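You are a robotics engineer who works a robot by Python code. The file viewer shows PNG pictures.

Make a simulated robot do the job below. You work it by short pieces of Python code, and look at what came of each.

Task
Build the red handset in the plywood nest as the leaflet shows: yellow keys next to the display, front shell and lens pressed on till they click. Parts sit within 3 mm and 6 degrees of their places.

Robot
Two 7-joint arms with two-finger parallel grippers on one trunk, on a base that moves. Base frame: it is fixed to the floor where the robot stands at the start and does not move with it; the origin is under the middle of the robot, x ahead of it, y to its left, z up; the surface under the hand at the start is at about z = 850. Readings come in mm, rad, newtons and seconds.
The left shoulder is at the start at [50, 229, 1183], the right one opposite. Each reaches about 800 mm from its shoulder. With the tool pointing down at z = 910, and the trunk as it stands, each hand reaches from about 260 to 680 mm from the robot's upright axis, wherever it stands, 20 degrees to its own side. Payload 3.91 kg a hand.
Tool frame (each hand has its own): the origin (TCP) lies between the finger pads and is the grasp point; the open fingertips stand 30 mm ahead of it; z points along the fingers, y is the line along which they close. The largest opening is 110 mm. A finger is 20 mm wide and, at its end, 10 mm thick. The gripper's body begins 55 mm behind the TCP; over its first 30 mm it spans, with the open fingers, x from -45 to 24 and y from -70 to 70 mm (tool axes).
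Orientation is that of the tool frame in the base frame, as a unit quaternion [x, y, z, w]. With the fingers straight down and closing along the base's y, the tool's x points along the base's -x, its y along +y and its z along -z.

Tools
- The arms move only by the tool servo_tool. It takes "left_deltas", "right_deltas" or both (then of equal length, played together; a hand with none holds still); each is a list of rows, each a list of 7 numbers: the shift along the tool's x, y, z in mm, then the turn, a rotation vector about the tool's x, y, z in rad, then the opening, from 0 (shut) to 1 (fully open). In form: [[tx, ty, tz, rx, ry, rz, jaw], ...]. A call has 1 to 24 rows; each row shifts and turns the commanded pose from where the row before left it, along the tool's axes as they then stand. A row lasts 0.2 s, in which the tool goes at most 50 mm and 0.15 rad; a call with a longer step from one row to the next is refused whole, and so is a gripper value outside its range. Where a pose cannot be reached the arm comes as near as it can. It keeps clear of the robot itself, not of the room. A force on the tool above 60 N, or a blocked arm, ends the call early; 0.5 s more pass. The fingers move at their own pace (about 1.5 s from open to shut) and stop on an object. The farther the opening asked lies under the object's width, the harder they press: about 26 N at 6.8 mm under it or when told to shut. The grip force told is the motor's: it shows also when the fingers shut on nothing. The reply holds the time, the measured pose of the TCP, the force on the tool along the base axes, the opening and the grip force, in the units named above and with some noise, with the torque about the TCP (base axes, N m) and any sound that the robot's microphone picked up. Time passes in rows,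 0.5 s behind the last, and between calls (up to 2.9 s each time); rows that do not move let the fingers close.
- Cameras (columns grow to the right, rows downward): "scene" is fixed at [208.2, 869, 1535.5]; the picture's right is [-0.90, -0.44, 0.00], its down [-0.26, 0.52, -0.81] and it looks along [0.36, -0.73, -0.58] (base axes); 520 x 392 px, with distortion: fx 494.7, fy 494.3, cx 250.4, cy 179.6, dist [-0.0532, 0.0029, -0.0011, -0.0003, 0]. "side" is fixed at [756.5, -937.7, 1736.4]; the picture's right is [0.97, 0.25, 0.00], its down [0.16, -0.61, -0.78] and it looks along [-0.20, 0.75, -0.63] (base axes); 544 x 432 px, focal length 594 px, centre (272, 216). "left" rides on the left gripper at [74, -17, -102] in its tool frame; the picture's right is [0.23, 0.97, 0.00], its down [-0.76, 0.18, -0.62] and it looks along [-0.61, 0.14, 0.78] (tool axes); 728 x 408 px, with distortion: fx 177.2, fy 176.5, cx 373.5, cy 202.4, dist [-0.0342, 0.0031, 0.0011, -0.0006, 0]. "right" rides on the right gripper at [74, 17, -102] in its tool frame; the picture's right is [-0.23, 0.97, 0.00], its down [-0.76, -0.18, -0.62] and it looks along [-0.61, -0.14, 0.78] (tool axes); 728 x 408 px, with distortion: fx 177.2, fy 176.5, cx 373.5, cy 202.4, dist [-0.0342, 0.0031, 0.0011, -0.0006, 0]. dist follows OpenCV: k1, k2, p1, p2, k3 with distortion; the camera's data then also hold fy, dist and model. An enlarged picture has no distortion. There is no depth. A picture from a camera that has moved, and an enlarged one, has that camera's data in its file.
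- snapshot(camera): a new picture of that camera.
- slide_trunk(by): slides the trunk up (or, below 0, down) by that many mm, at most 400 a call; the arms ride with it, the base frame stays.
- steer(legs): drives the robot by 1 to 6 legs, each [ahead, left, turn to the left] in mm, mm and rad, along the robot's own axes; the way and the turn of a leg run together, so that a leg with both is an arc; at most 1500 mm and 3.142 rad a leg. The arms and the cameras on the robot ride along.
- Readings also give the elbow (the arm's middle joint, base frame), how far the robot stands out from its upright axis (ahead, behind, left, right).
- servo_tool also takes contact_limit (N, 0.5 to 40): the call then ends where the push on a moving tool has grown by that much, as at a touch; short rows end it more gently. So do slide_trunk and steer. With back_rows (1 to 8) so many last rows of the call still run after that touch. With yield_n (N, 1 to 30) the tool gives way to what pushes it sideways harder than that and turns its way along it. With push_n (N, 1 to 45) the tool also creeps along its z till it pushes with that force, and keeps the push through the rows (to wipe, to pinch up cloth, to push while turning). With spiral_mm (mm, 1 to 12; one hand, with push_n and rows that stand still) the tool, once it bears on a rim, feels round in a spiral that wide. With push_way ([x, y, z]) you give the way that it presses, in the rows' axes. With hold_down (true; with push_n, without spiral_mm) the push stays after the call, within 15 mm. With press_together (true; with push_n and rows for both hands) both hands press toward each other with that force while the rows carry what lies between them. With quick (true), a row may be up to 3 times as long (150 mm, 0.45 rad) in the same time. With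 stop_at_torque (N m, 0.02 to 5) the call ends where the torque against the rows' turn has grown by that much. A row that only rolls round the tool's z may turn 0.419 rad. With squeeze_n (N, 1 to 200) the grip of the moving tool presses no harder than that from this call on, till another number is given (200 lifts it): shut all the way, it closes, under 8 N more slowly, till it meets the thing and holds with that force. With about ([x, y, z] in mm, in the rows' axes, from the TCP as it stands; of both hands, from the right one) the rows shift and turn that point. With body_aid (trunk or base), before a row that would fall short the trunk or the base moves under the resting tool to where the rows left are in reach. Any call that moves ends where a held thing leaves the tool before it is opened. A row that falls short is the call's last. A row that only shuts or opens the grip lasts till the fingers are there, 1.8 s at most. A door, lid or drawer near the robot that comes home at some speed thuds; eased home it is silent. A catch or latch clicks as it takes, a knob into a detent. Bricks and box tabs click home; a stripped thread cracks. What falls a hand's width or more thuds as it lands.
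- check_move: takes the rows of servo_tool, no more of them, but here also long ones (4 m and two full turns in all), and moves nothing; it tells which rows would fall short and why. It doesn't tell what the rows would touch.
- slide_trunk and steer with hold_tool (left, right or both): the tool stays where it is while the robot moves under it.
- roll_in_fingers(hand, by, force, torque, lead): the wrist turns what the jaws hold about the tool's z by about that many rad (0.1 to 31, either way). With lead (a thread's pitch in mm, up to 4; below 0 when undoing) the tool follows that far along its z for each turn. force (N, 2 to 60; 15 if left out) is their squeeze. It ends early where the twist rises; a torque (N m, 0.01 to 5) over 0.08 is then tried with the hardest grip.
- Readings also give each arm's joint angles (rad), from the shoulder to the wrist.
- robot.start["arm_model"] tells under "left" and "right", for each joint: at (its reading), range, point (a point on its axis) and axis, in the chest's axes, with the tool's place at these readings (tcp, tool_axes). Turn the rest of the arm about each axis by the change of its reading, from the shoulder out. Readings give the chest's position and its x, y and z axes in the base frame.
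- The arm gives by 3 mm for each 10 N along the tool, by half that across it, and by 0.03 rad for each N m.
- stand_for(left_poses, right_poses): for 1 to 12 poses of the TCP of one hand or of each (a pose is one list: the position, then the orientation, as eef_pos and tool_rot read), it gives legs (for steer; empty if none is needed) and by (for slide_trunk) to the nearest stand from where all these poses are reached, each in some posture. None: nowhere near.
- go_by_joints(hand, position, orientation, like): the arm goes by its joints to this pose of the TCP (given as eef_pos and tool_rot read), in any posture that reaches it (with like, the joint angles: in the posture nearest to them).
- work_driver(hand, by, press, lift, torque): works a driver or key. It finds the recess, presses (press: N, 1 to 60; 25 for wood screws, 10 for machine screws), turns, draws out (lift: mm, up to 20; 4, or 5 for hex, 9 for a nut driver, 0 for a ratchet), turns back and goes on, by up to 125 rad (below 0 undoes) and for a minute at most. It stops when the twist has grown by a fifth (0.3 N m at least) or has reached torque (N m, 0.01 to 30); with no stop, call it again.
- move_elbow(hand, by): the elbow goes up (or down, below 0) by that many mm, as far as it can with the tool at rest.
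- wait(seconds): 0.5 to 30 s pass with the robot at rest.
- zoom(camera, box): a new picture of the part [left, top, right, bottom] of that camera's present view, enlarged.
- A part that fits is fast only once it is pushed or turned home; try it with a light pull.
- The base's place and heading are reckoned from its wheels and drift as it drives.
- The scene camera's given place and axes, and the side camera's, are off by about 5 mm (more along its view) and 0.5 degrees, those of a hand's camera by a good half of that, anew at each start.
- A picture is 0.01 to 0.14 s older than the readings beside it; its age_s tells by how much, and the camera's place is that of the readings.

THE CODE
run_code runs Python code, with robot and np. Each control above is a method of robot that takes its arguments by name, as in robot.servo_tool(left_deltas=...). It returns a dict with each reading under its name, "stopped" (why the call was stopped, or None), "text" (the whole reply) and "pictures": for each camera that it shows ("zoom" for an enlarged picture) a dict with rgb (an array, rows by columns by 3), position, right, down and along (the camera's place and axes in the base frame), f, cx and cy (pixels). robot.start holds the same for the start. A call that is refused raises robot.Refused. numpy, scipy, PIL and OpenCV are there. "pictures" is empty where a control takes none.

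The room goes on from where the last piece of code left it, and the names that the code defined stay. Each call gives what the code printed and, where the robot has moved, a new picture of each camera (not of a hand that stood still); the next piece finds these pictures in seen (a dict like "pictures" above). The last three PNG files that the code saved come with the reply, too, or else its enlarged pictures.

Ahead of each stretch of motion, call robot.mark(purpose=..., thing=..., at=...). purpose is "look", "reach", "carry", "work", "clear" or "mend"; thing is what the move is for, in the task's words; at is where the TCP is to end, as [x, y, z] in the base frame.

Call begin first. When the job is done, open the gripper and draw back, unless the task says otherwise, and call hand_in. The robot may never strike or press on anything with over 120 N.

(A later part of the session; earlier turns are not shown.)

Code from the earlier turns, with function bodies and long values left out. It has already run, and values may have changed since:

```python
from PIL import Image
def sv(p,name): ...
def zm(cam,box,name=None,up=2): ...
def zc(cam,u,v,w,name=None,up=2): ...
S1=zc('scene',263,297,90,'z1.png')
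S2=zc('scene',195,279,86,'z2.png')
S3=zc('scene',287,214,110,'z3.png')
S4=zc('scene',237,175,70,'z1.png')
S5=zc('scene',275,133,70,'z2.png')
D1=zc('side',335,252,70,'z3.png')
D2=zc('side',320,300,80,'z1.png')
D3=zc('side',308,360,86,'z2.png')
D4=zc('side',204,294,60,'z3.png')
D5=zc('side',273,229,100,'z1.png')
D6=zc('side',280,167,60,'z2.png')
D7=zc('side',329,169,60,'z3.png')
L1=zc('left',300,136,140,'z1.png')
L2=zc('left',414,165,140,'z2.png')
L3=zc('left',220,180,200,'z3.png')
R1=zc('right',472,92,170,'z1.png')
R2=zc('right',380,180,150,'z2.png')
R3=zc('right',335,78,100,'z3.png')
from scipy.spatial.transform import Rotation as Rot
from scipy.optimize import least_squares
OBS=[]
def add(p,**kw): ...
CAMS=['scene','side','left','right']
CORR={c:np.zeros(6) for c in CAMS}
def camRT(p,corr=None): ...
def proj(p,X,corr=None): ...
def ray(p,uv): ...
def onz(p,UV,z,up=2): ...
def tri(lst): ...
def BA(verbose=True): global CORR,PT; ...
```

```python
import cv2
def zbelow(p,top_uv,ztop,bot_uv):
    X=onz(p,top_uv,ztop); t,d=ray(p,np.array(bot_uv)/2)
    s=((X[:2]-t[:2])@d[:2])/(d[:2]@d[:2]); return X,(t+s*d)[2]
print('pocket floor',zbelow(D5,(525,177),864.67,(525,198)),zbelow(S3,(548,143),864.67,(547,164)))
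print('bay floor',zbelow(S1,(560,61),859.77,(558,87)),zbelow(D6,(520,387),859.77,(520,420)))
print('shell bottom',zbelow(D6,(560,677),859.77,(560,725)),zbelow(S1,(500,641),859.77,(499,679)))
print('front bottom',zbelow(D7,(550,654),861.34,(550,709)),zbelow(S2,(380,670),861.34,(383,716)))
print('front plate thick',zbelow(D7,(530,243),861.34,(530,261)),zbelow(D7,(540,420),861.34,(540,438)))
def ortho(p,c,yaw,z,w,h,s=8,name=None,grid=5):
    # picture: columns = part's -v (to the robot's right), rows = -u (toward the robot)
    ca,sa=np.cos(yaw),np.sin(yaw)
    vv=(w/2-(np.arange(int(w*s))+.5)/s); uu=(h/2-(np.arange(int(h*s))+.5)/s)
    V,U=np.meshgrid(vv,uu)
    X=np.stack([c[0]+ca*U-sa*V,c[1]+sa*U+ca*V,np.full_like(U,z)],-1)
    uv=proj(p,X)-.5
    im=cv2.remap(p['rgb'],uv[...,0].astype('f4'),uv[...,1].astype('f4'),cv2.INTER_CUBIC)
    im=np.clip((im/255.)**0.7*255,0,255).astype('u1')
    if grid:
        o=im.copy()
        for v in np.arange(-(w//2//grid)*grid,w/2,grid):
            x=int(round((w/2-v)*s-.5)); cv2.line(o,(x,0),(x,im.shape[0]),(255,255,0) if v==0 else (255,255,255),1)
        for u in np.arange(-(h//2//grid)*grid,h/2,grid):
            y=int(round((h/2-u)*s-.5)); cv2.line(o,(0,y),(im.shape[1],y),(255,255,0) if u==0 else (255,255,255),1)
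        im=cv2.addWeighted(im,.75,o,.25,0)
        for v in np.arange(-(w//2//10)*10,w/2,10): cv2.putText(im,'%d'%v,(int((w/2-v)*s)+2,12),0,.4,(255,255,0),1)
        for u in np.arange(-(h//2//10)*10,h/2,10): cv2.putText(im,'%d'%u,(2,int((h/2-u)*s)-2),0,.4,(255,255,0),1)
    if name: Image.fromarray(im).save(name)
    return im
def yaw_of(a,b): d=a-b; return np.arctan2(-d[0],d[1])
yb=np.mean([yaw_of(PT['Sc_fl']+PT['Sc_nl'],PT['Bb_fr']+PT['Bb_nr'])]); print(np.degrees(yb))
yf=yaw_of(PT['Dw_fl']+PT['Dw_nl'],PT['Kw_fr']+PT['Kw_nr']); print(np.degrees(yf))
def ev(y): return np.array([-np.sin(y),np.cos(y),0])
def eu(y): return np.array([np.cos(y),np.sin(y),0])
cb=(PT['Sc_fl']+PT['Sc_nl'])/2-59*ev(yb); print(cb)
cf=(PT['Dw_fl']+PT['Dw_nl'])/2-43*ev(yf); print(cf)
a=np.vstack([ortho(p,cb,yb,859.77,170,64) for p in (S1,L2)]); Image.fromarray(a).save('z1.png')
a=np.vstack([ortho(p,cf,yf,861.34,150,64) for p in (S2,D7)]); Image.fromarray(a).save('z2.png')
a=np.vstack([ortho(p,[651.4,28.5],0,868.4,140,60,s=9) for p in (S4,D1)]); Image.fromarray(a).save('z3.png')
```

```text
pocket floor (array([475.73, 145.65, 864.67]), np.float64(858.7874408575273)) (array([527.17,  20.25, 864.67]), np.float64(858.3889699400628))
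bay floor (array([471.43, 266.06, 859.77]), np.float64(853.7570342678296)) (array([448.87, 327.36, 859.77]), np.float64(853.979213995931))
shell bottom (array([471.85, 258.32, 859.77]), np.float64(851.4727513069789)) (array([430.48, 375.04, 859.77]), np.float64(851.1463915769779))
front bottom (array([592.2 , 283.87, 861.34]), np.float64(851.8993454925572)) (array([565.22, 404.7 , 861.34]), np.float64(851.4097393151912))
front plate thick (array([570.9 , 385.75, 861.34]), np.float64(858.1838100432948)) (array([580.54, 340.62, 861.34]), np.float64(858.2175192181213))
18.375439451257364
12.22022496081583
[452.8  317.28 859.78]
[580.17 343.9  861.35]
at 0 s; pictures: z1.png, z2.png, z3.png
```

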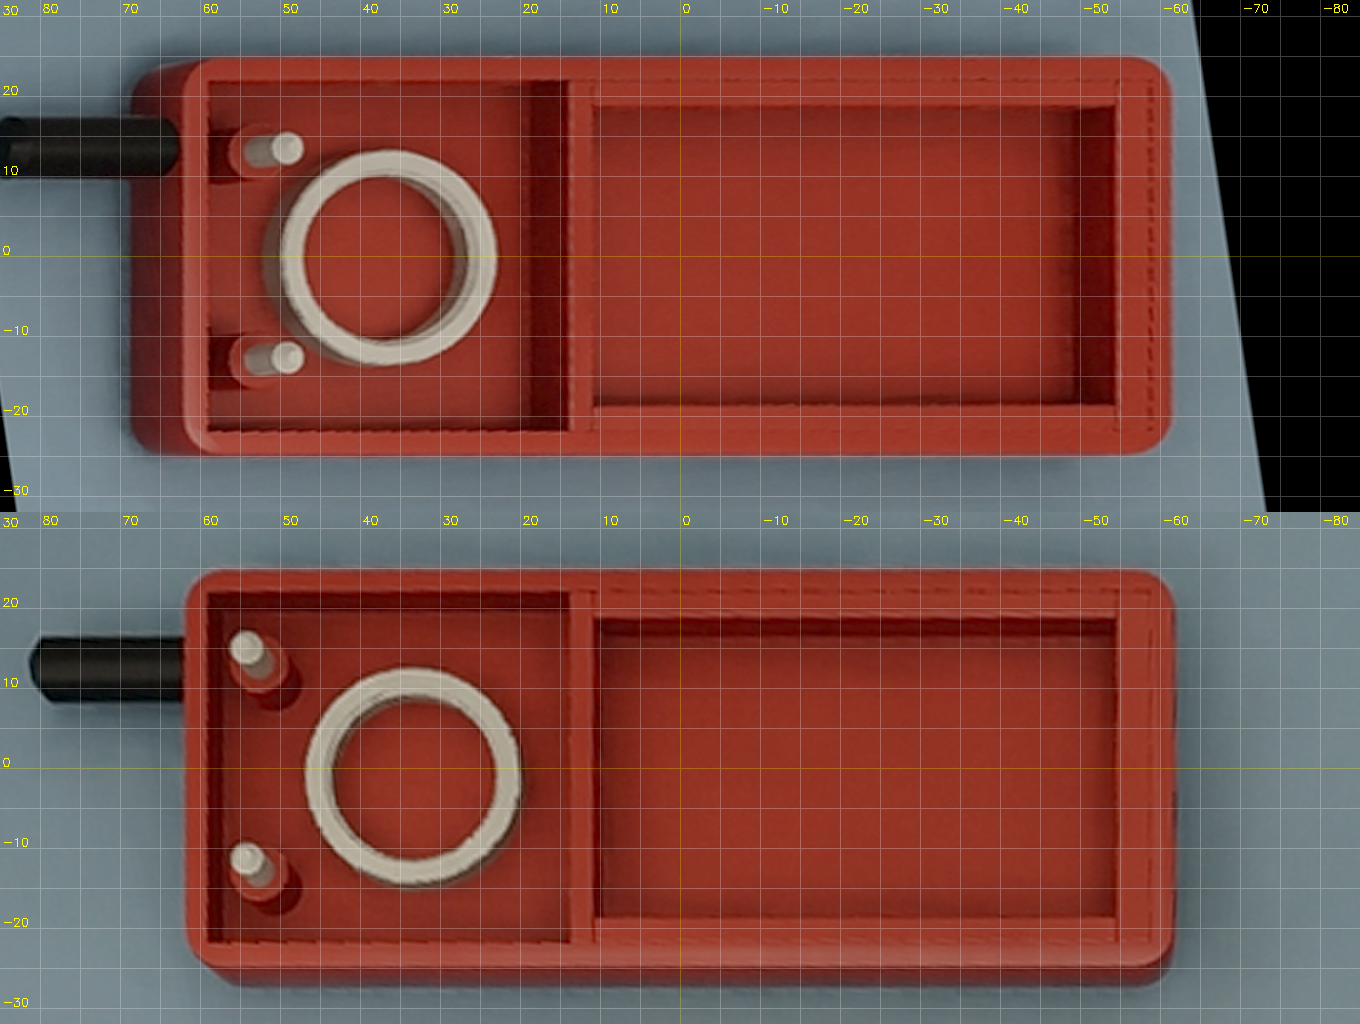

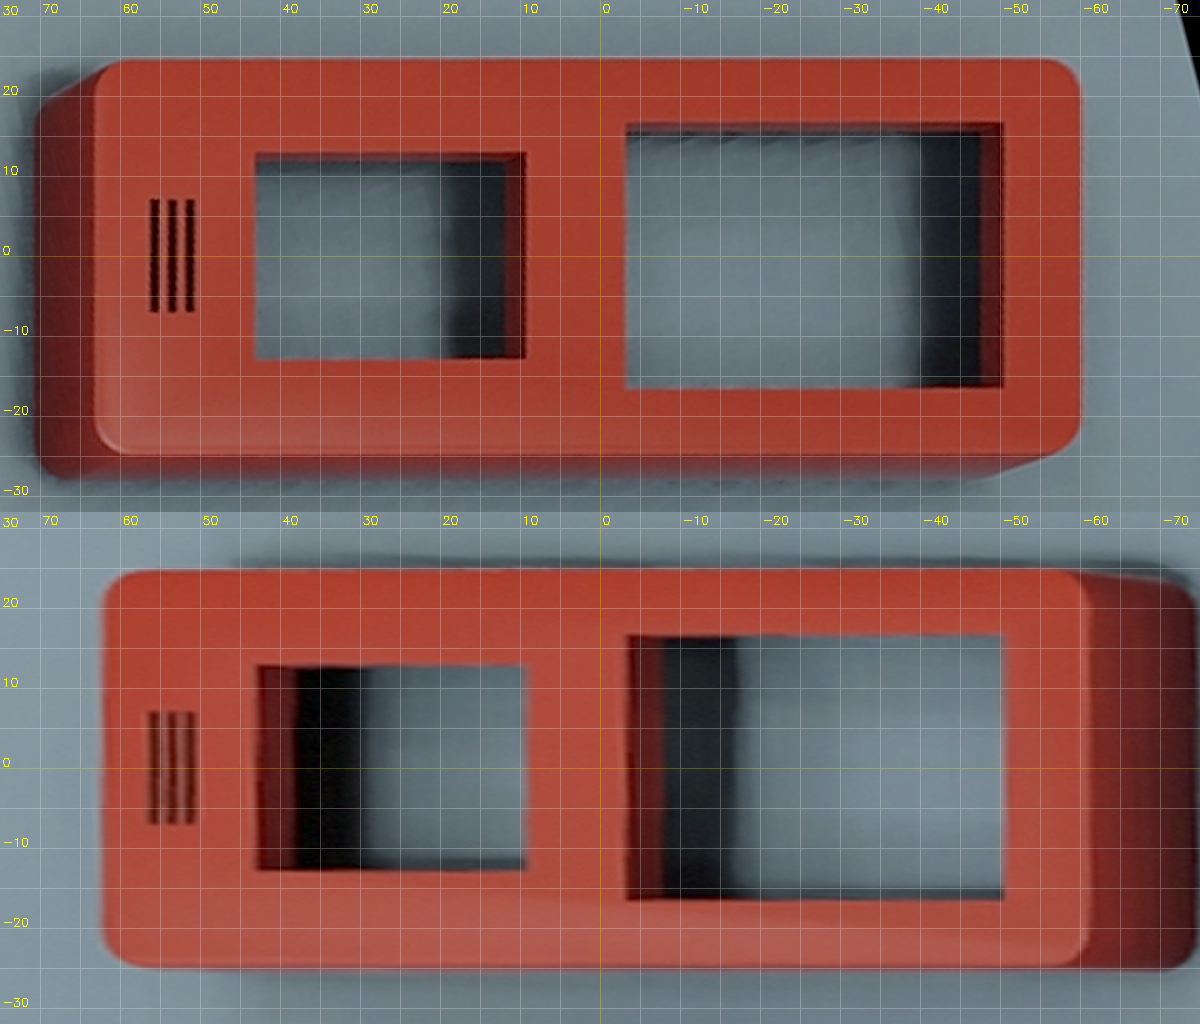

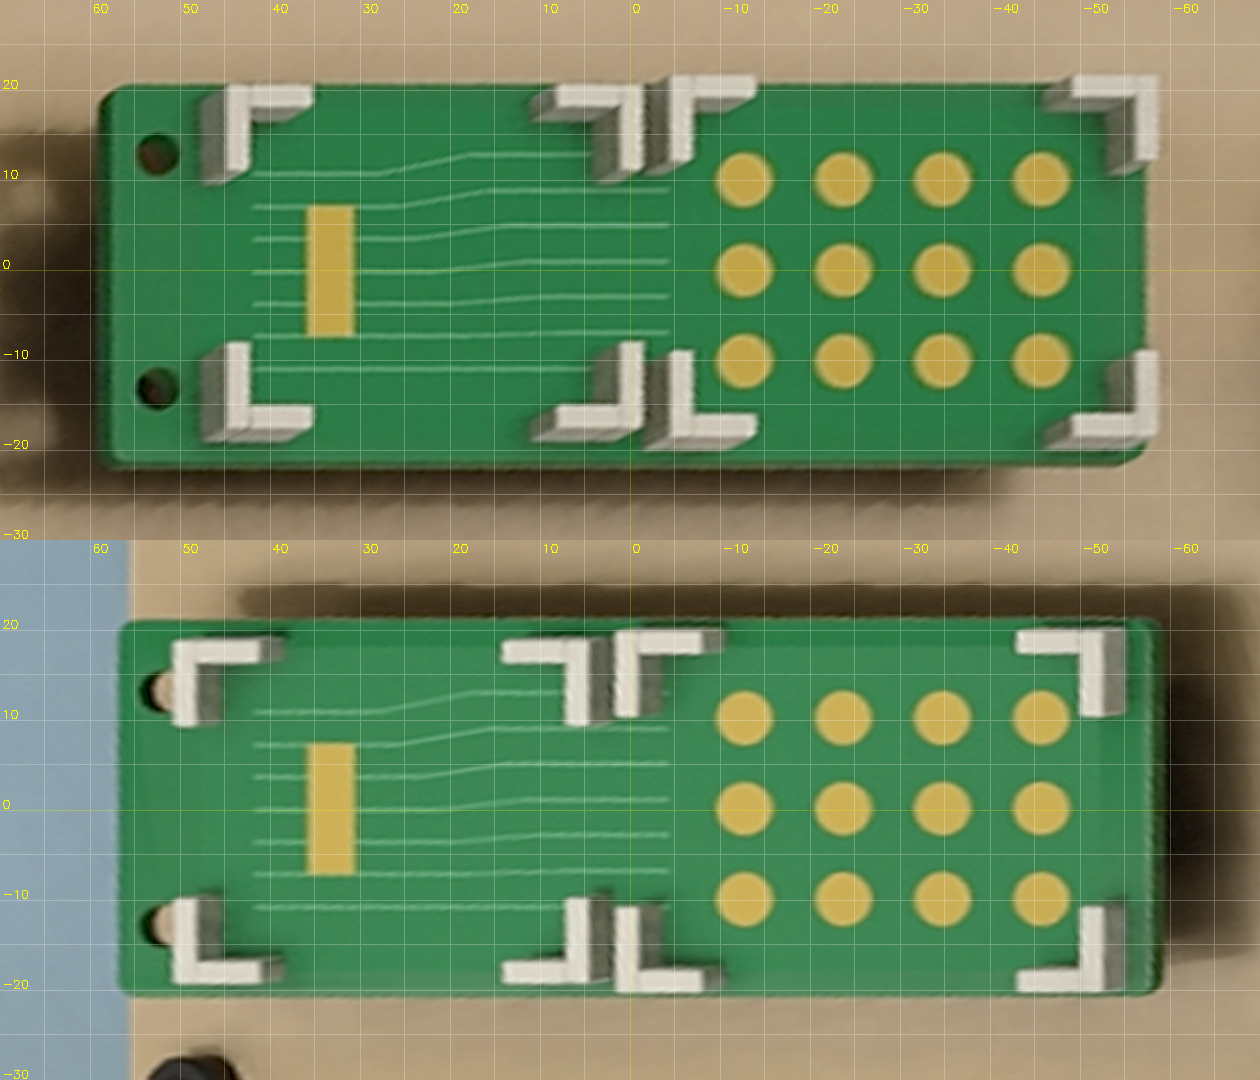

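```python
_zc=zc
def zc(cam,u,v,w,name=None,up=2):
    asp={'scene':392/520,'side':432/544}.get(cam,408/728)
    h=w*asp
    p=zm(cam,[float(u-w/2),float(v-h/2),float(u+w/2),float(v+h/2)],name,up); p['cam']=cam
    return p
bt=[tri([(S5,np.array(a)/2),(D2,np.array(b)/2),(R2,np.array(c)/2)]) for a,b,c in [((352,499),(660,430),(726,498)),((537,548),(418,380),(700,383)),((371,727),(512,87),(948,339)),((178,674),(742,131),(964,458))]]
print(np.array(bt),np.mean(bt,0))
cbat=np.mean(bt,0)
a=np.vstack([ortho(p,[651.6,-130],0,872,140,44,s=9) for p in (S5,D2,R2)]); Image.fromarray(a).save('z1.png')
a=np.vstack([np.hstack([ortho(p,[666.35,-215.26],0,862.4,50,50,s=9),ortho(p,[651.8,-291.5],0,871.3,60,50,s=9)]) for p in (S5,D3,L3)]); Image.fromarray(a).save('z2.png')
ck=np.mean([PT[k] for k in('k1','k3','k10','k12')],0); yk=yaw_of(PT['k1']+PT['k3'],PT['k10']+PT['k12']); print(ck,np.degrees(yk))
a=np.vstack([np.hstack([ortho(p,ck,yk,z,70,50,s=9) for z in (859.5,852.3)]) for p in (D4,R3)]); Image.fromarray(a).save('z3.png')
print('bat',zbelow(D2,(540,405),872,(540,427)),zbelow(S5,(275,701),872,(275,725)))
print('disp',zbelow(D2,(497,718),871.9,(497,742)),zbelow(S5,(460,462),871.9,(460,485)))
print('spk',zbelow(D3,(711,186),862.4,(711,209)))
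print('post',zbelow(D3,(555,198),866.8,(555,238)), tri([(D3,np.array((555,198))/2),(S5,np.array((681,274))/2),(R2,np.array((329,511))/2)]), tri([(D3,np.array((639,137))/2),(S5,np.array((602,296))/2),(R2,np.array((386,532))/2)]))
print('key body',zbelow(D4,(480,546),859.5,(480,583)),zbelow(D4,(480,596),852.3,(480,607)))
```

```text
[[ 663.67 -128.56  871.63]
 [ 627.78 -127.74  871.87]
 [ 629.52  -64.49  871.75]
 [ 665.29  -64.86  871.71]] [646.56 -96.41 871.74]
[ 412.93 -160.33  860.87] 2.4004735001355084
bat (array([ 646.25, -128.44,  872.  ]), np.float64(867.361448411655)) (array([647.  , -64.15, 872.  ]), np.float64(867.2623293673074))
disp (array([ 651.71, -188.62,  871.9 ]), np.float64(866.8582095349387)) (array([ 651.59, -148.25,  871.9 ]), np.float64(867.2342666818796))
spk (array([ 668.17, -224.9 ,  862.4 ]), np.float64(857.1717487049657))
post (array([ 646.9 , -236.41,  866.8 ]), np.float64(857.7009949873651)) [ 646.81 -235.6   866.21] [ 656.6  -222.05  866.54]
key body (array([ 414.18, -182.73,  859.5 ]), np.float64(853.6162885842817)) (array([ 413.93, -183.62,  852.3 ]), np.float64(850.5416233951685))
at 0 s; pictures: z1.png, z2.png, z3.png
```

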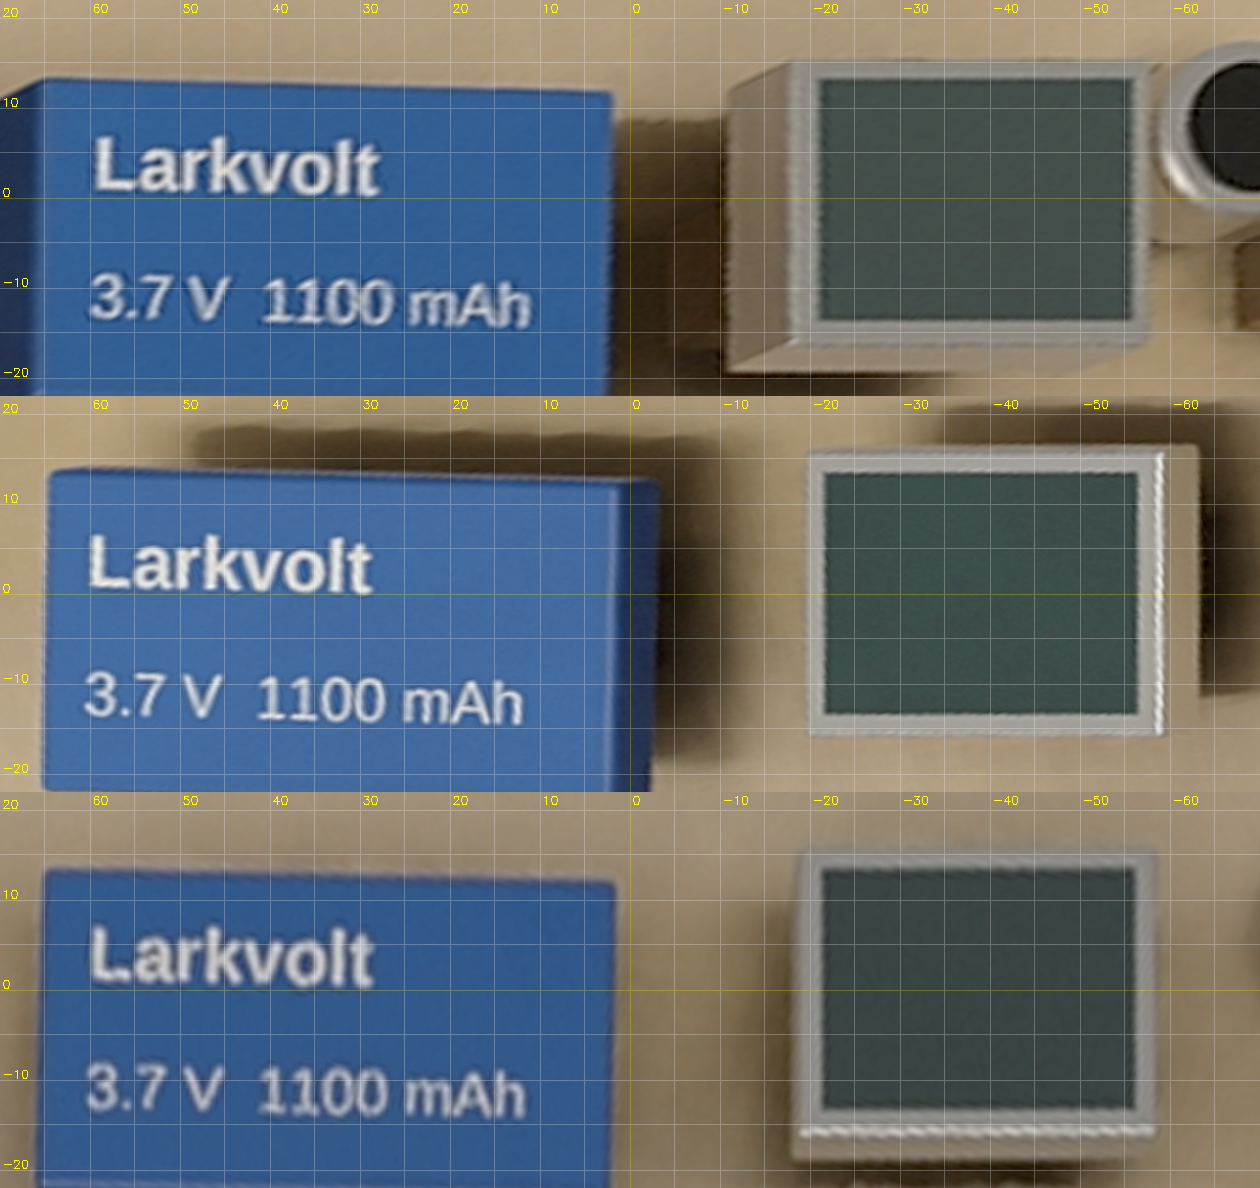

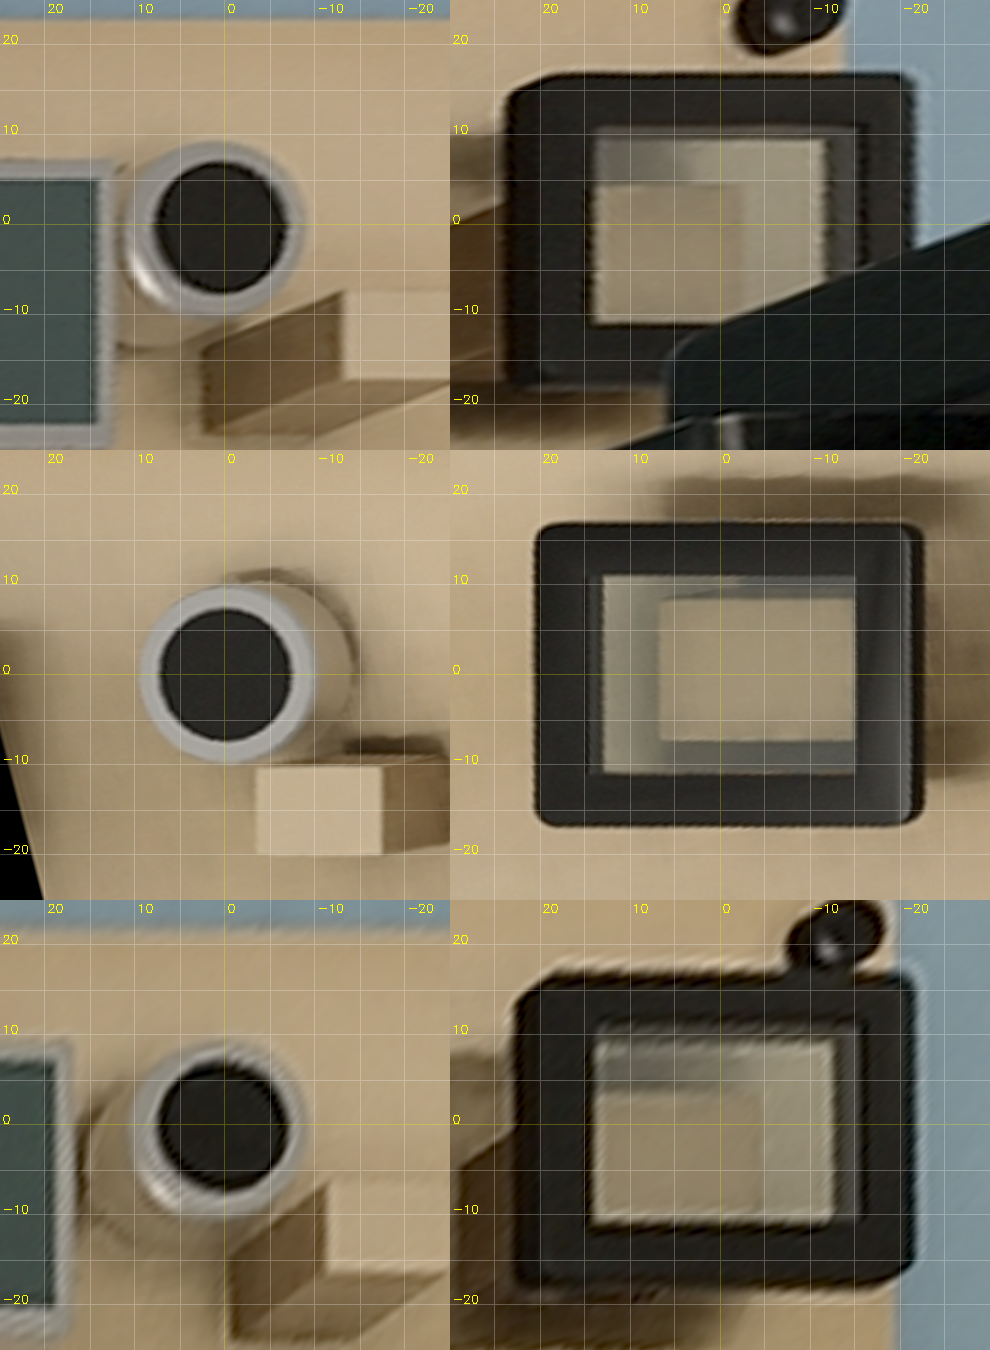

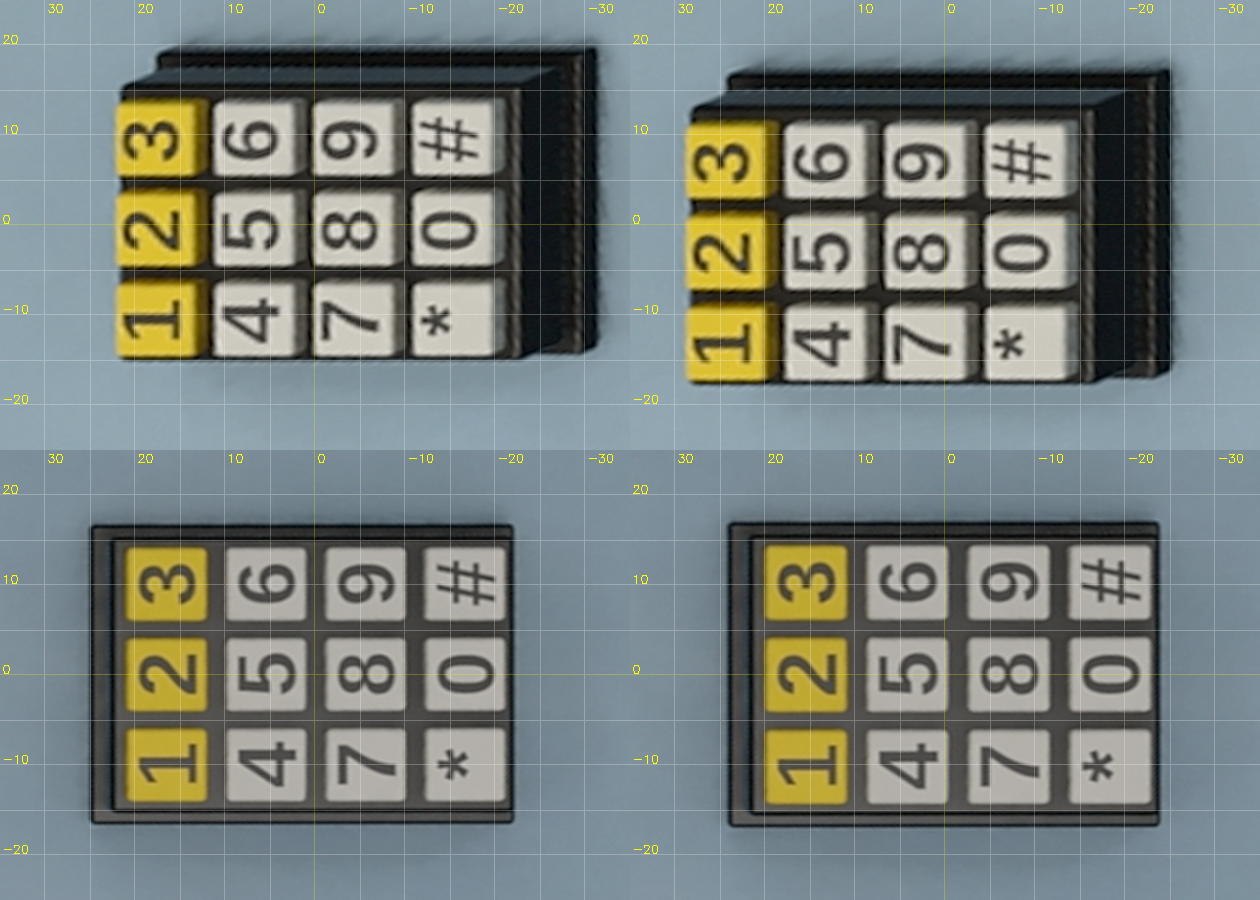

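```python
BASEP={c:dict(robot.start['pictures'][c],cam=c) for c in CAMS}
for c in CAMS: print(c,{k:v for k,v in BASEP[c].items() if k!='rgb'})
def rawpix(p,X):
    R,t=camRT(p); q=(np.asarray(X,float)-t)@R; x,y=q[0]/q[2],q[1]/q[2]
    if p.get('dist') is not None:
        k1,k2,p1,p2,k3=p['dist']; r2=x*x+y*y; k=1+k1*r2+k2*r2*r2
        x,y=x*k+2*p1*x*y+p2*(r2+2*x*x),y*k+p1*(r2+2*y*y)+2*p2*x*y
    return p['cx']+p['f']*x,p['cy']+p.get('fy',p['f'])*y
F1=zc('side',*rawpix(BASEP['side'],[487.7,-104.7,1135]),90,'z1.png')
F2=zc('scene',*rawpix(BASEP['scene'],[409.5,218.6,1130]),100,'z2.png')
F3=zc('left',370,180,260,'z3.png')
def Rtool(yaw):  # yaw 0: fingers down, closing along base y
    return Rot.from_euler('z',yaw)*Rot.from_quat([0,1,0,0])
def pose(p,yaw): return [float(v) for v in list(p)+list(Rtool(yaw).as_quat())]
h=-np.pi/2
rp=[pose([646.5,-96.4,897],h),pose([666.3,-215.3,889],h-np.radians(35)),pose([651.4,28.5,895],h),pose([651.7,-168.8,897],h),pose([413,-160,884],h),pose([651.8,-291.5,897],h),pose([501,60,897],h),pose([501,117,897],h),pose([501,83,950],h),pose([651.4,28.5,950],h)]
lp=[pose([452.8,317.3,884],h+yb),pose([580,345,884],h+yf),pose([501,83,895],h),pose([501,83,950],h)]
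r=robot.stand_for(right_poses=rp); print(r['text'])
r=robot.stand_for(left_poses=lp); print(r['text'])
print('table edge',onz(D4,(160,303),850.5),onz(S1,(1000,730),850.5))
```

```text
scene {'position': array([ 208.2,  869. , 1535.5]), 'right': array([-0.9 , -0.44,  0.  ]), 'down': array([-0.26,  0.52, -0.81]), 'along': array([ 0.36, -0.73, -0.58]), 'f': 494.7, 'cx': 250.4, 'cy': 179.6, 'fy': 494.3, 'dist': array([-0.05,  0.  , -0.  , -0.  ,  0.  ]), 'model': 'radial', 'age_s': 0.087, 'cam': 'scene'}
side {'position': array([ 756.5, -937.7, 1736.4]), 'right': array([0.97, 0.25, 0.  ]), 'down': array([ 0.16, -0.61, -0.78]), 'along': array([-0.2 ,  0.75, -0.63]), 'f': 593.5, 'cx': 272.0, 'cy': 216.0, 'age_s': 0.055, 'cam': 'side'}
left {'position': array([ 334.9,  203.2, 1237.4]), 'right': array([-0.23,  0.97, -0.  ]), 'down': array([0.76, 0.18, 0.62]), 'along': array([ 0.61,  0.14, -0.78]), 'f': 177.2, 'cx': 373.5, 'cy': 202.4, 'fy': 176.5, 'dist': array([-0.03,  0.  ,  0.  , -0.  ,  0.  ]), 'model': 'radial', 'age_s': 0.027, 'cam': 'left'}
right {'position': array([ 413.9,  -87.3, 1246.9]), 'right': array([ 0.23,  0.97, -0.  ]), 'down': array([ 0.76, -0.18,  0.62]), 'along': array([ 0.61, -0.14, -0.78]), 'f': 177.2, 'cx': 373.5, 'cy': 202.4, 'fy': 176.5, 'dist': array([-0.03,  0.  ,  0.  , -0.  ,  0.  ]), 'model': 'radial', 'age_s': 0.035, 'cam': 'right'}
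legs: [[150.0, 75.0, 0.0]]
by: 0.0
legs: [[75.0, 0.0, 0.0]]
by: 0.0
table edge [ 362.36 -148.58  850.5 ] [361.58 350.06 850.5 ]
at 0 s; pictures: scene, side, z1.png, z2.png, z3.png
```

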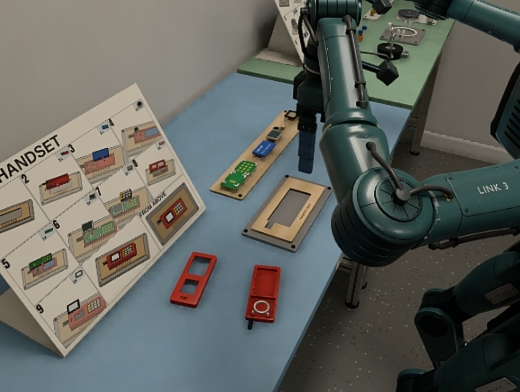

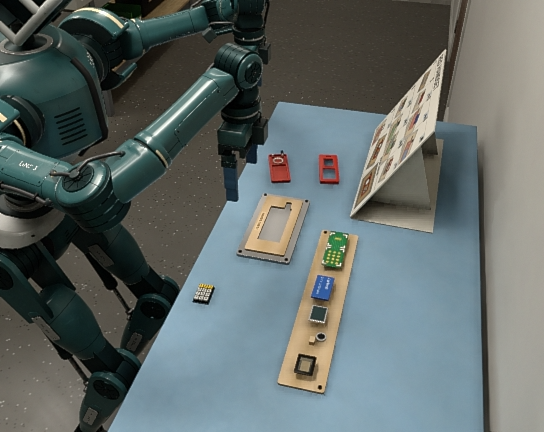

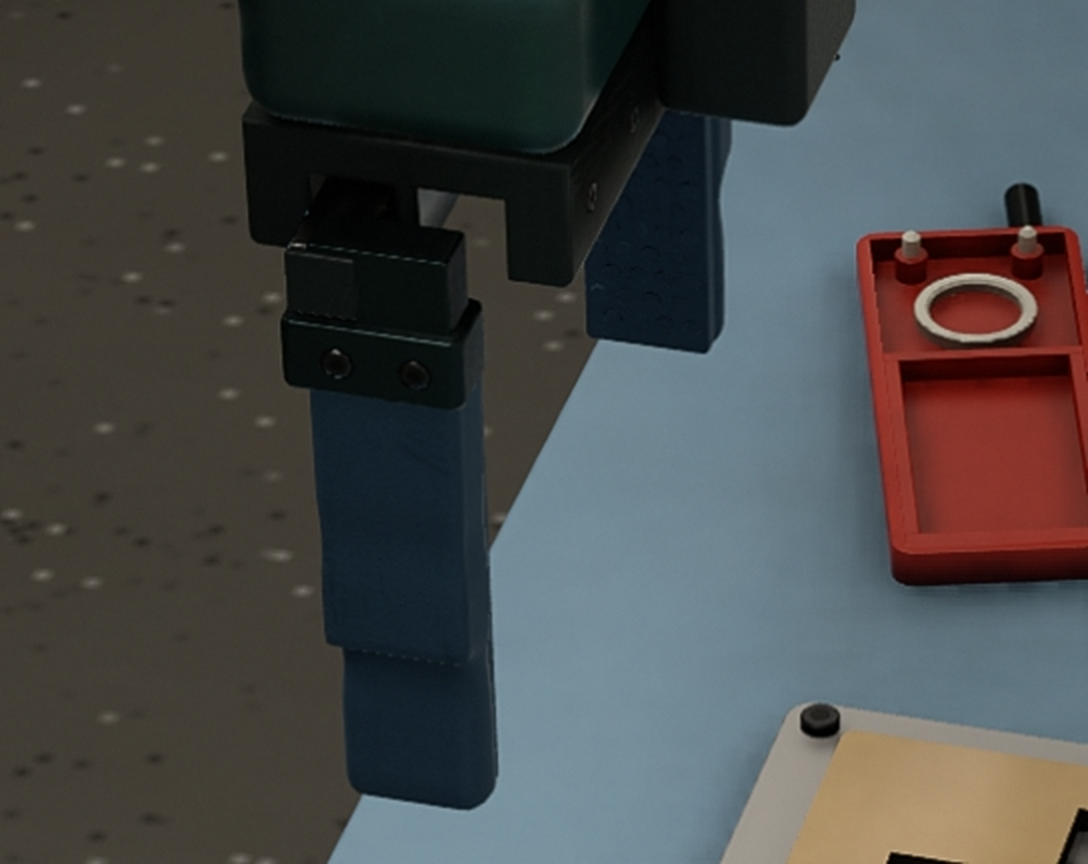

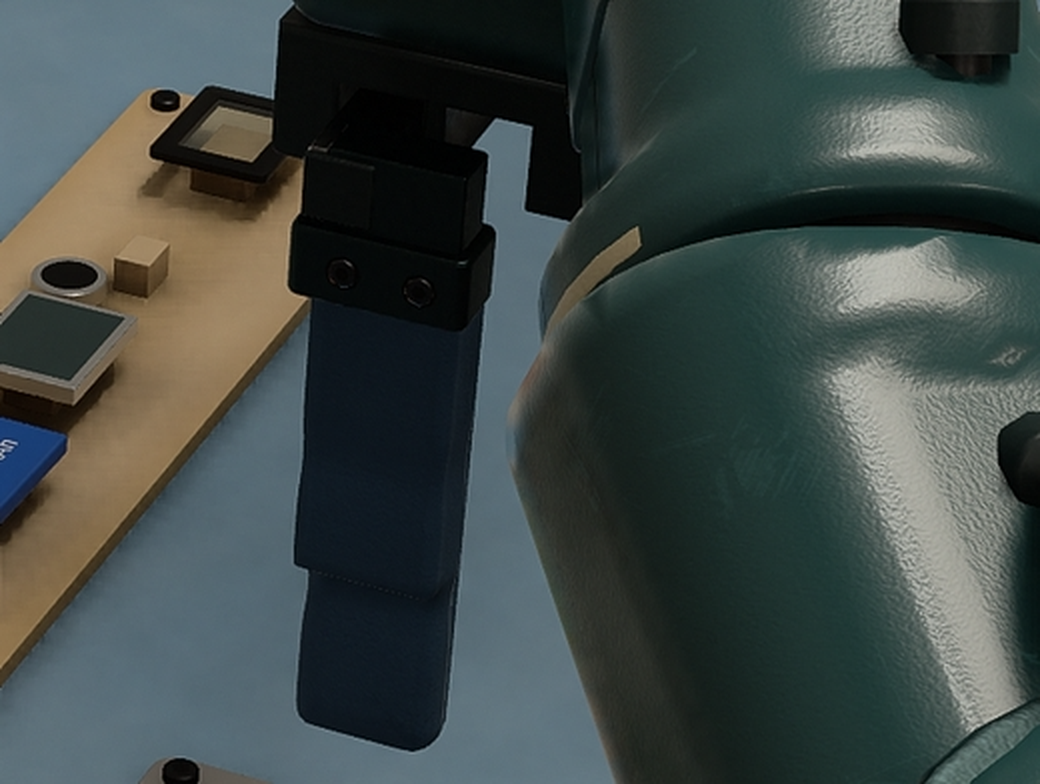

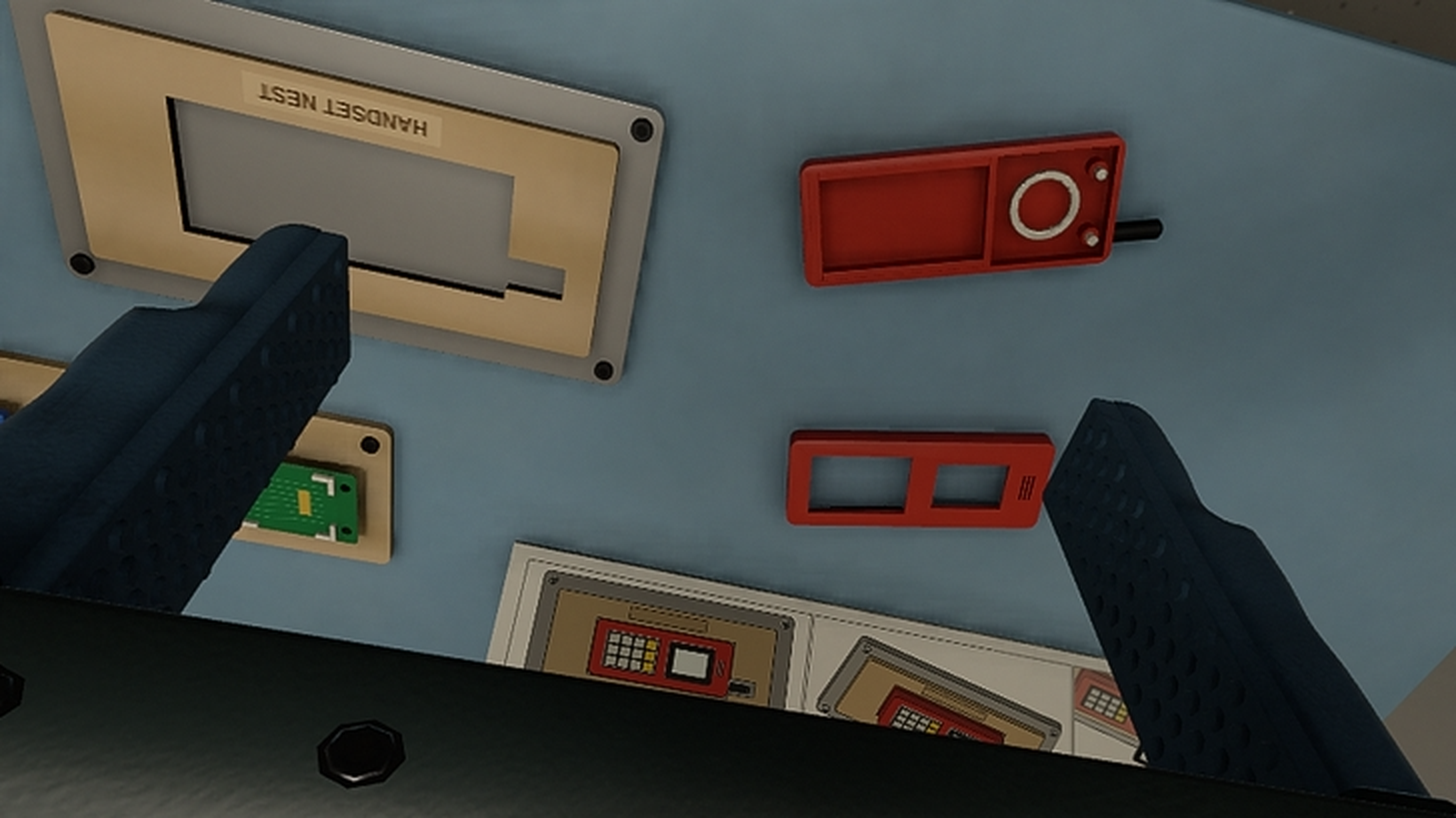

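```python
a=zc('scene',400,290,260,'z1.png')
b=zc('side',130,310,280,'z2.png')
print('leaflet',onz(F3,(515,544),850.5),onz(S2,(110,120),850.5))
AM=robot.start['arm_model']
def FK(side,q):
    m=AM[side]; R=np.eye(3); t=np.zeros(3); pts=[]
    for i in range(7):
        ax=np.array(m['axis'][i]); ax=ax/np.linalg.norm(ax); pt=np.array(m['point'][i])
        pts.append(R@pt+t)
        Ri=Rot.from_rotvec(ax*(q[i]-m['at'][i])).as_matrix()
        t=t+R@(pt-Ri@pt); R=R@Ri
    return R@np.array(m['tcp'])+t,R@np.array(m['tool_axes']).T,np.array(pts)
def IK(side,p,Rm,chest,q0):
    m=AM[side]; lo,hi=np.array(m['range']).T
    def f(q):
        t,R,_=FK(side,q); return np.concatenate([t+chest-p,300*Rot.from_matrix(R@Rm.T).as_rotvec(),1.0*(q-q0)])
    s=least_squares(f,np.clip(q0,lo+1e-3,hi-1e-3),bounds=(lo,hi)); return s.x,np.linalg.norm(s.fun[:6])
for chest in ([100,0,1183.6],[120,20,1183.6]):
  print(chest)
  for side,ps in(('right',rp),('left',lp)):
    for P in ps:
        q,e=IK(side,np.array(P[:3]),Rot.from_quat(P[3:]).as_matrix(),np.array(chest),np.array(AM[side]['at']))
        print(side,np.array(P[:3]),q,round(e,2),FK(side,q)[2][3]+chest)
```

```text
Traceback (most recent call last):
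  File "code15", line 2, in <module>
    a=zc('scene',400,290,260,'z1.png')
  File "code13", line 6, in zc
    p=zm(cam,[float(u-w/2),float(v-h/2),float(u+w/2),float(v+h/2)],name,up); p['cam']=cam
  File "code2", line 3, in zm
    r=robot.zoom(camera=cam,box=box)
Refused: 530.0 is not a number from 0 to 520
at 0 s; pictures: none, as the robot has not moved
```

```python
def zc(cam,u,v,w,name=None,up=2):
    W,H={'scene':(520,392),'side':(544,432)}.get(cam,(728,408))
    hh=w*H/W
    u=min(max(u,w/2),W-w/2); v=min(max(v,hh/2),H-hh/2)
    p=zm(cam,[max(0,float(u-w/2)),max(0,float(v-hh/2)),min(W,float(u+w/2)),min(H,float(v+hh/2))],name,up); p['cam']=cam
    return p
a=zc('scene',400,290,260,'z1.png')
b=zc('side',130,310,280,'z2.png')
print('leaflet',onz(F3,(515,544),850.5),onz(S2,(110,120),850.5))
AM=robot.start['arm_model']
def FK(side,q):
    m=AM[side]; R=np.eye(3); t=np.zeros(3); pts=[]
    for i in range(7):
        ax=np.array(m['axis'][i]); ax=ax/np.linalg.norm(ax); pt=np.array(m['point'][i])
        pts.append(R@pt+t)
        Ri=Rot.from_rotvec(ax*(q[i]-m['at'][i])).as_matrix()
        t=t+R@(pt-Ri@pt); R=R@Ri
    return R@np.array(m['tcp'])+t,R@np.array(m['tool_axes']).T,np.array(pts)
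def IK(side,p,Rm,chest,q0):
    m=AM[side]; lo,hi=np.array(m['range']).T
    def f(q):
        t,R,_=FK(side,q); return np.concatenate([t+chest-p,300*Rot.from_matrix(R@Rm.T).as_rotvec(),1.0*(q-q0)])
    s=least_squares(f,np.clip(q0,lo+1e-3,hi-1e-3),bounds=(lo,hi)); return s.x,np.linalg.norm(s.fun[:6])
for chest in ([100,0,1183.6],[120,20,1183.6]):
  print(chest)
  for side,ps in(('right',rp),('left',lp)):
    for P in ps:
        q,e=IK(side,np.array(P[:3]),Rot.from_quat(P[3:]).as_matrix(),np.array(chest),np.array(AM[side]['at']))
        print(side,np.array(P[:3]),q,round(e,2),FK(side,q)[2][3]+chest)
```

```text
leaflet [669.41 159.12 850.5 ] [671.38 321.23 850.5 ]
[100, 0, 1183.6]
right [646.5 -96.4 897. ] [ 1.25  0.33 -1.35  1.22 -1.89  1.57 -0.71] 0.01 [ 435.93 -310.79 1093.9 ]
right [ 666.3 -215.3  889. ] [ 1.22  0.54 -1.29  1.19 -1.89  1.54 -0.35] 0.01 [ 410.32 -372.26 1093.04]
right [651.4  28.5 895. ] [ 1.31 -0.05 -1.42  0.85 -1.87  1.52 -0.68] 0.01 [ 448.75 -192.44 1106.77]
right [ 651.7 -168.8  897. ] [ 1.24  0.49 -1.34  1.27 -1.87  1.55 -0.82] 0.01 [ 418.88 -358.62 1097.62]
right [ 413. -160.  884.] [ 0.93  0.85 -1.31  2.27 -2.03  1.66 -0.22] 0.01 [ 329.91 -448.4  1057.17]
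right [ 651.8 -291.5  897. ] [ 1.24  0.73 -1.34  1.27 -1.8   1.51 -1.06] 0.01 [ 381.97 -421.96 1109.81]
right [501.  60. 897.] [ 1.11  0.07 -1.35  1.54 -2.04  1.73 -0.18] 0.01 [ 430.14 -229.71 1049.4 ]
right [501. 117. 897.] [ 1.15 -0.11 -1.4   1.34 -2.03  1.68 -0.18] 0.01 [ 431.04 -174.37 1063.09]
right [501.  83. 950.] [ 1.24 -0.01 -1.34  1.51 -1.92  1.77 -0.13] 0.01 [ 444.95 -207.81 1088.48]
right [651.4  28.5 950. ] [ 1.4  -0.03 -1.39  0.91 -1.82  1.61 -0.65] 0.01 [ 455.13 -199.08 1133.69]
left [452.8 317.3 884. ] [ 1.17  1.3  -1.51  2.12  1.31 -1.35 -0.41] 0.01 [ 244.64  522.35 1145.02]
left [580. 345. 884.] [ 1.23  1.03 -1.44  1.58  1.39 -1.41 -0.8 ] 0.01 [ 318.32  483.7  1126.2 ]
left [501.  83. 895.] [ 1.29  0.54 -1.56  1.88  1.3  -1.51 -0.22] 0.01 [ 415.76  370.51 1107.14]
left [501.  83. 950.] [ 1.36  0.54 -1.47  1.92  1.4  -1.63 -0.21] 0.01 [ 419.73  372.2  1126.67]
[120, 20, 1183.6]
right [646.5 -96.4 897. ] [ 1.22  0.42 -1.33  1.36 -1.9   1.59 -0.67] 0.01 [ 444.5  -318.98 1088.49]
right [ 666.3 -215.3  889. ] [ 1.19  0.64 -1.27  1.31 -1.88  1.55 -0.32] 0.01 [ 413.78 -377.91 1091.23]
right [651.4  28.5 895. ] [ 1.27  0.06 -1.39  1.06 -1.91  1.56 -0.6 ] 0.01 [ 467.72 -209.23 1094.97]
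right [ 651.7 -168.8  897. ] [ 1.22  0.59 -1.33  1.4  -1.86  1.56 -0.8 ] 0.01 [ 423.92 -364.74 1095.52]
right [ 413. -160.  884.] [ 0.93  0.95 -1.34  2.35 -2.04  1.61 -0.22] 0.01 [ 330.85 -449.13 1069.78]
right [ 651.8 -291.5  897. ] [ 1.23  0.83 -1.34  1.37 -1.79  1.5  -1.05] 0.01 [ 382.95 -423.54 1112.09]
right [501.  60. 897.] [ 1.07  0.13 -1.33  1.68 -2.06  1.77 -0.14] 0.01 [ 443.38 -230.89 1037.74]
right [501. 117. 897.] [ 1.1  -0.04 -1.37  1.5  -2.06  1.73 -0.12] 0.01 [ 447.74 -176.32 1048.39]
right [501.  83. 950.] [ 1.21  0.06 -1.33  1.65 -1.93  1.8  -0.07] 0.01 [ 462.02 -208.49 1077.71]
right [651.4  28.5 950. ] [ 1.36  0.08 -1.36  1.12 -1.84  1.65 -0.57] 0.01 [ 474.63 -214.03 1123.04]
left [452.8 317.3 884. ] [ 1.17  1.3  -1.53  2.21  1.27 -1.36 -0.31] 0.01 [ 265.38  541.91 1143.57]
left [580. 345. 884.] [ 1.22  1.05 -1.45  1.69  1.38 -1.41 -0.71] 0.01 [ 332.58  507.55 1126.84]
left [501.  83. 895.] [ 1.29  0.49 -1.58  1.92  1.29 -1.52 -0.13] 0.01 [ 441.73  377.14 1104.6 ]
left [501.  83. 950.] [ 1.35  0.49 -1.48  1.96  1.39 -1.63 -0.12] 0.01 [ 446.25  378.27 1124.68]
at 0 s; pictures: z1.png, z2.png
```

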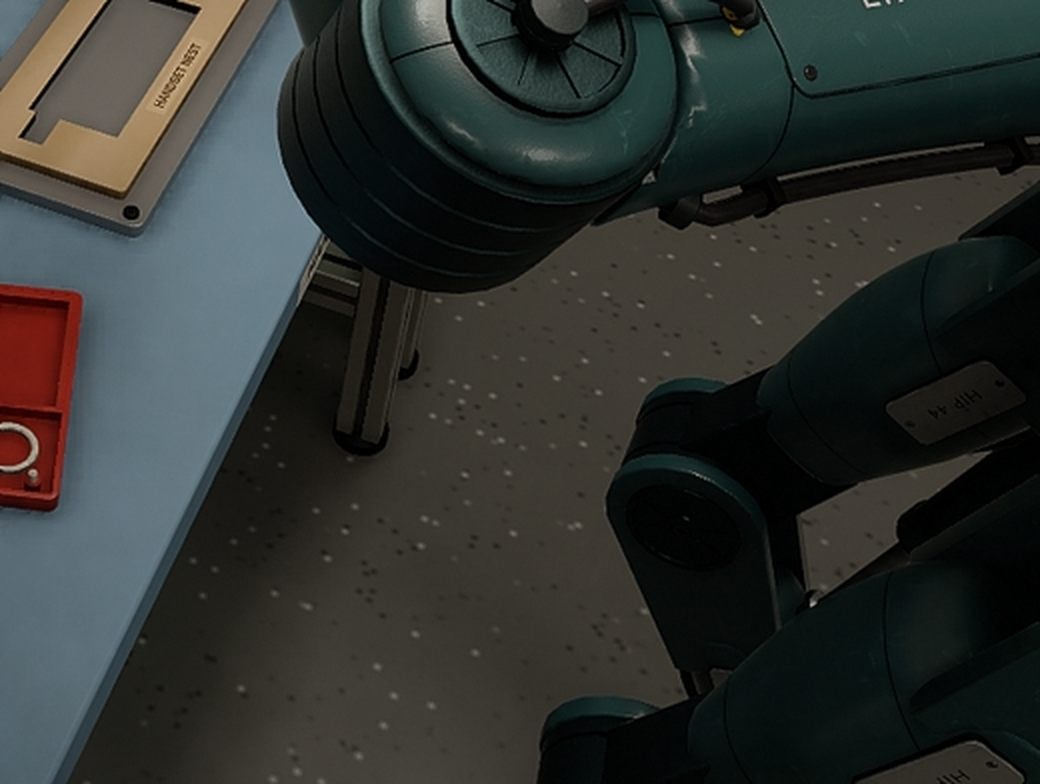

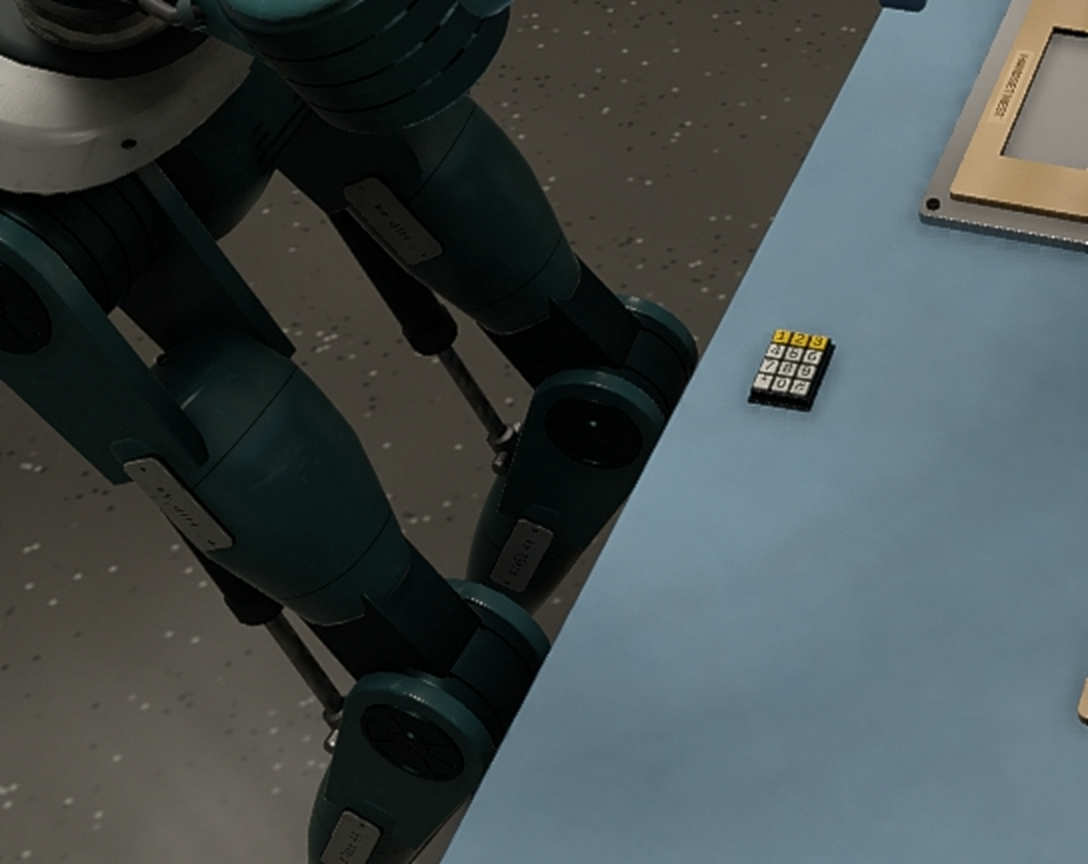

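```python
robot.mark(purpose='reach',thing='back shell',at=[452.8,317.3,884.0])
r=robot.steer(legs=[[125,30,0]])
print(r['text']); ST=r
for c,p in r['pictures'].items(): print(c,{k:v for k,v in p.items() if k!='rgb'})
```

```text
time_s: 1.6
left_eef_pos: [535.7, 248.6, 1135.1]
left_tool_rot: [0.001, 1.0, -0.001, -0.001]
left_ft_force: [0.2, 0.3, -0.7]
left_torque: [-0.04, 0.01, 0.0]
left_grip_width: 110.0
left_finger_force: 0.0
left_joint angles: [1.606, 0.857, -1.138, 1.902, 1.754, -1.993, 1.091]
left_elbow: [393.8, 483.0, 1198.3]
right_eef_pos: [614.4, -76.1, 1142.9]
right_tool_rot: [0.001, 1.0, 0.0, 0.001]
right_ft_force: [0.3, 0.0, 0.0]
right_torque: [-0.02, 0.03, -0.01]
right_grip_width: 110.0
right_finger_force: 0.1
right_joint angles: [1.679, 0.424, -1.241, 1.47, -1.506, 1.953, -2.068]
right_elbow: [461.6, -307.7, 1219.5]
trunk travel left (down, up): [-403.0, 100.0]
robot x, y, heading: [123.3, 30.5, -0.002]
stands out: [534.0, 295.0, 522.0, 410.0]
chest position: [126.3, 29.2, 1182.5]
chest axes: [[1.0, -0.0021, -0.0004], [0.0021, 1.0, -0.0001], [0.0004, 0.0001, 1.0]]
at 2 s; pictures: scene, right, left, side
```

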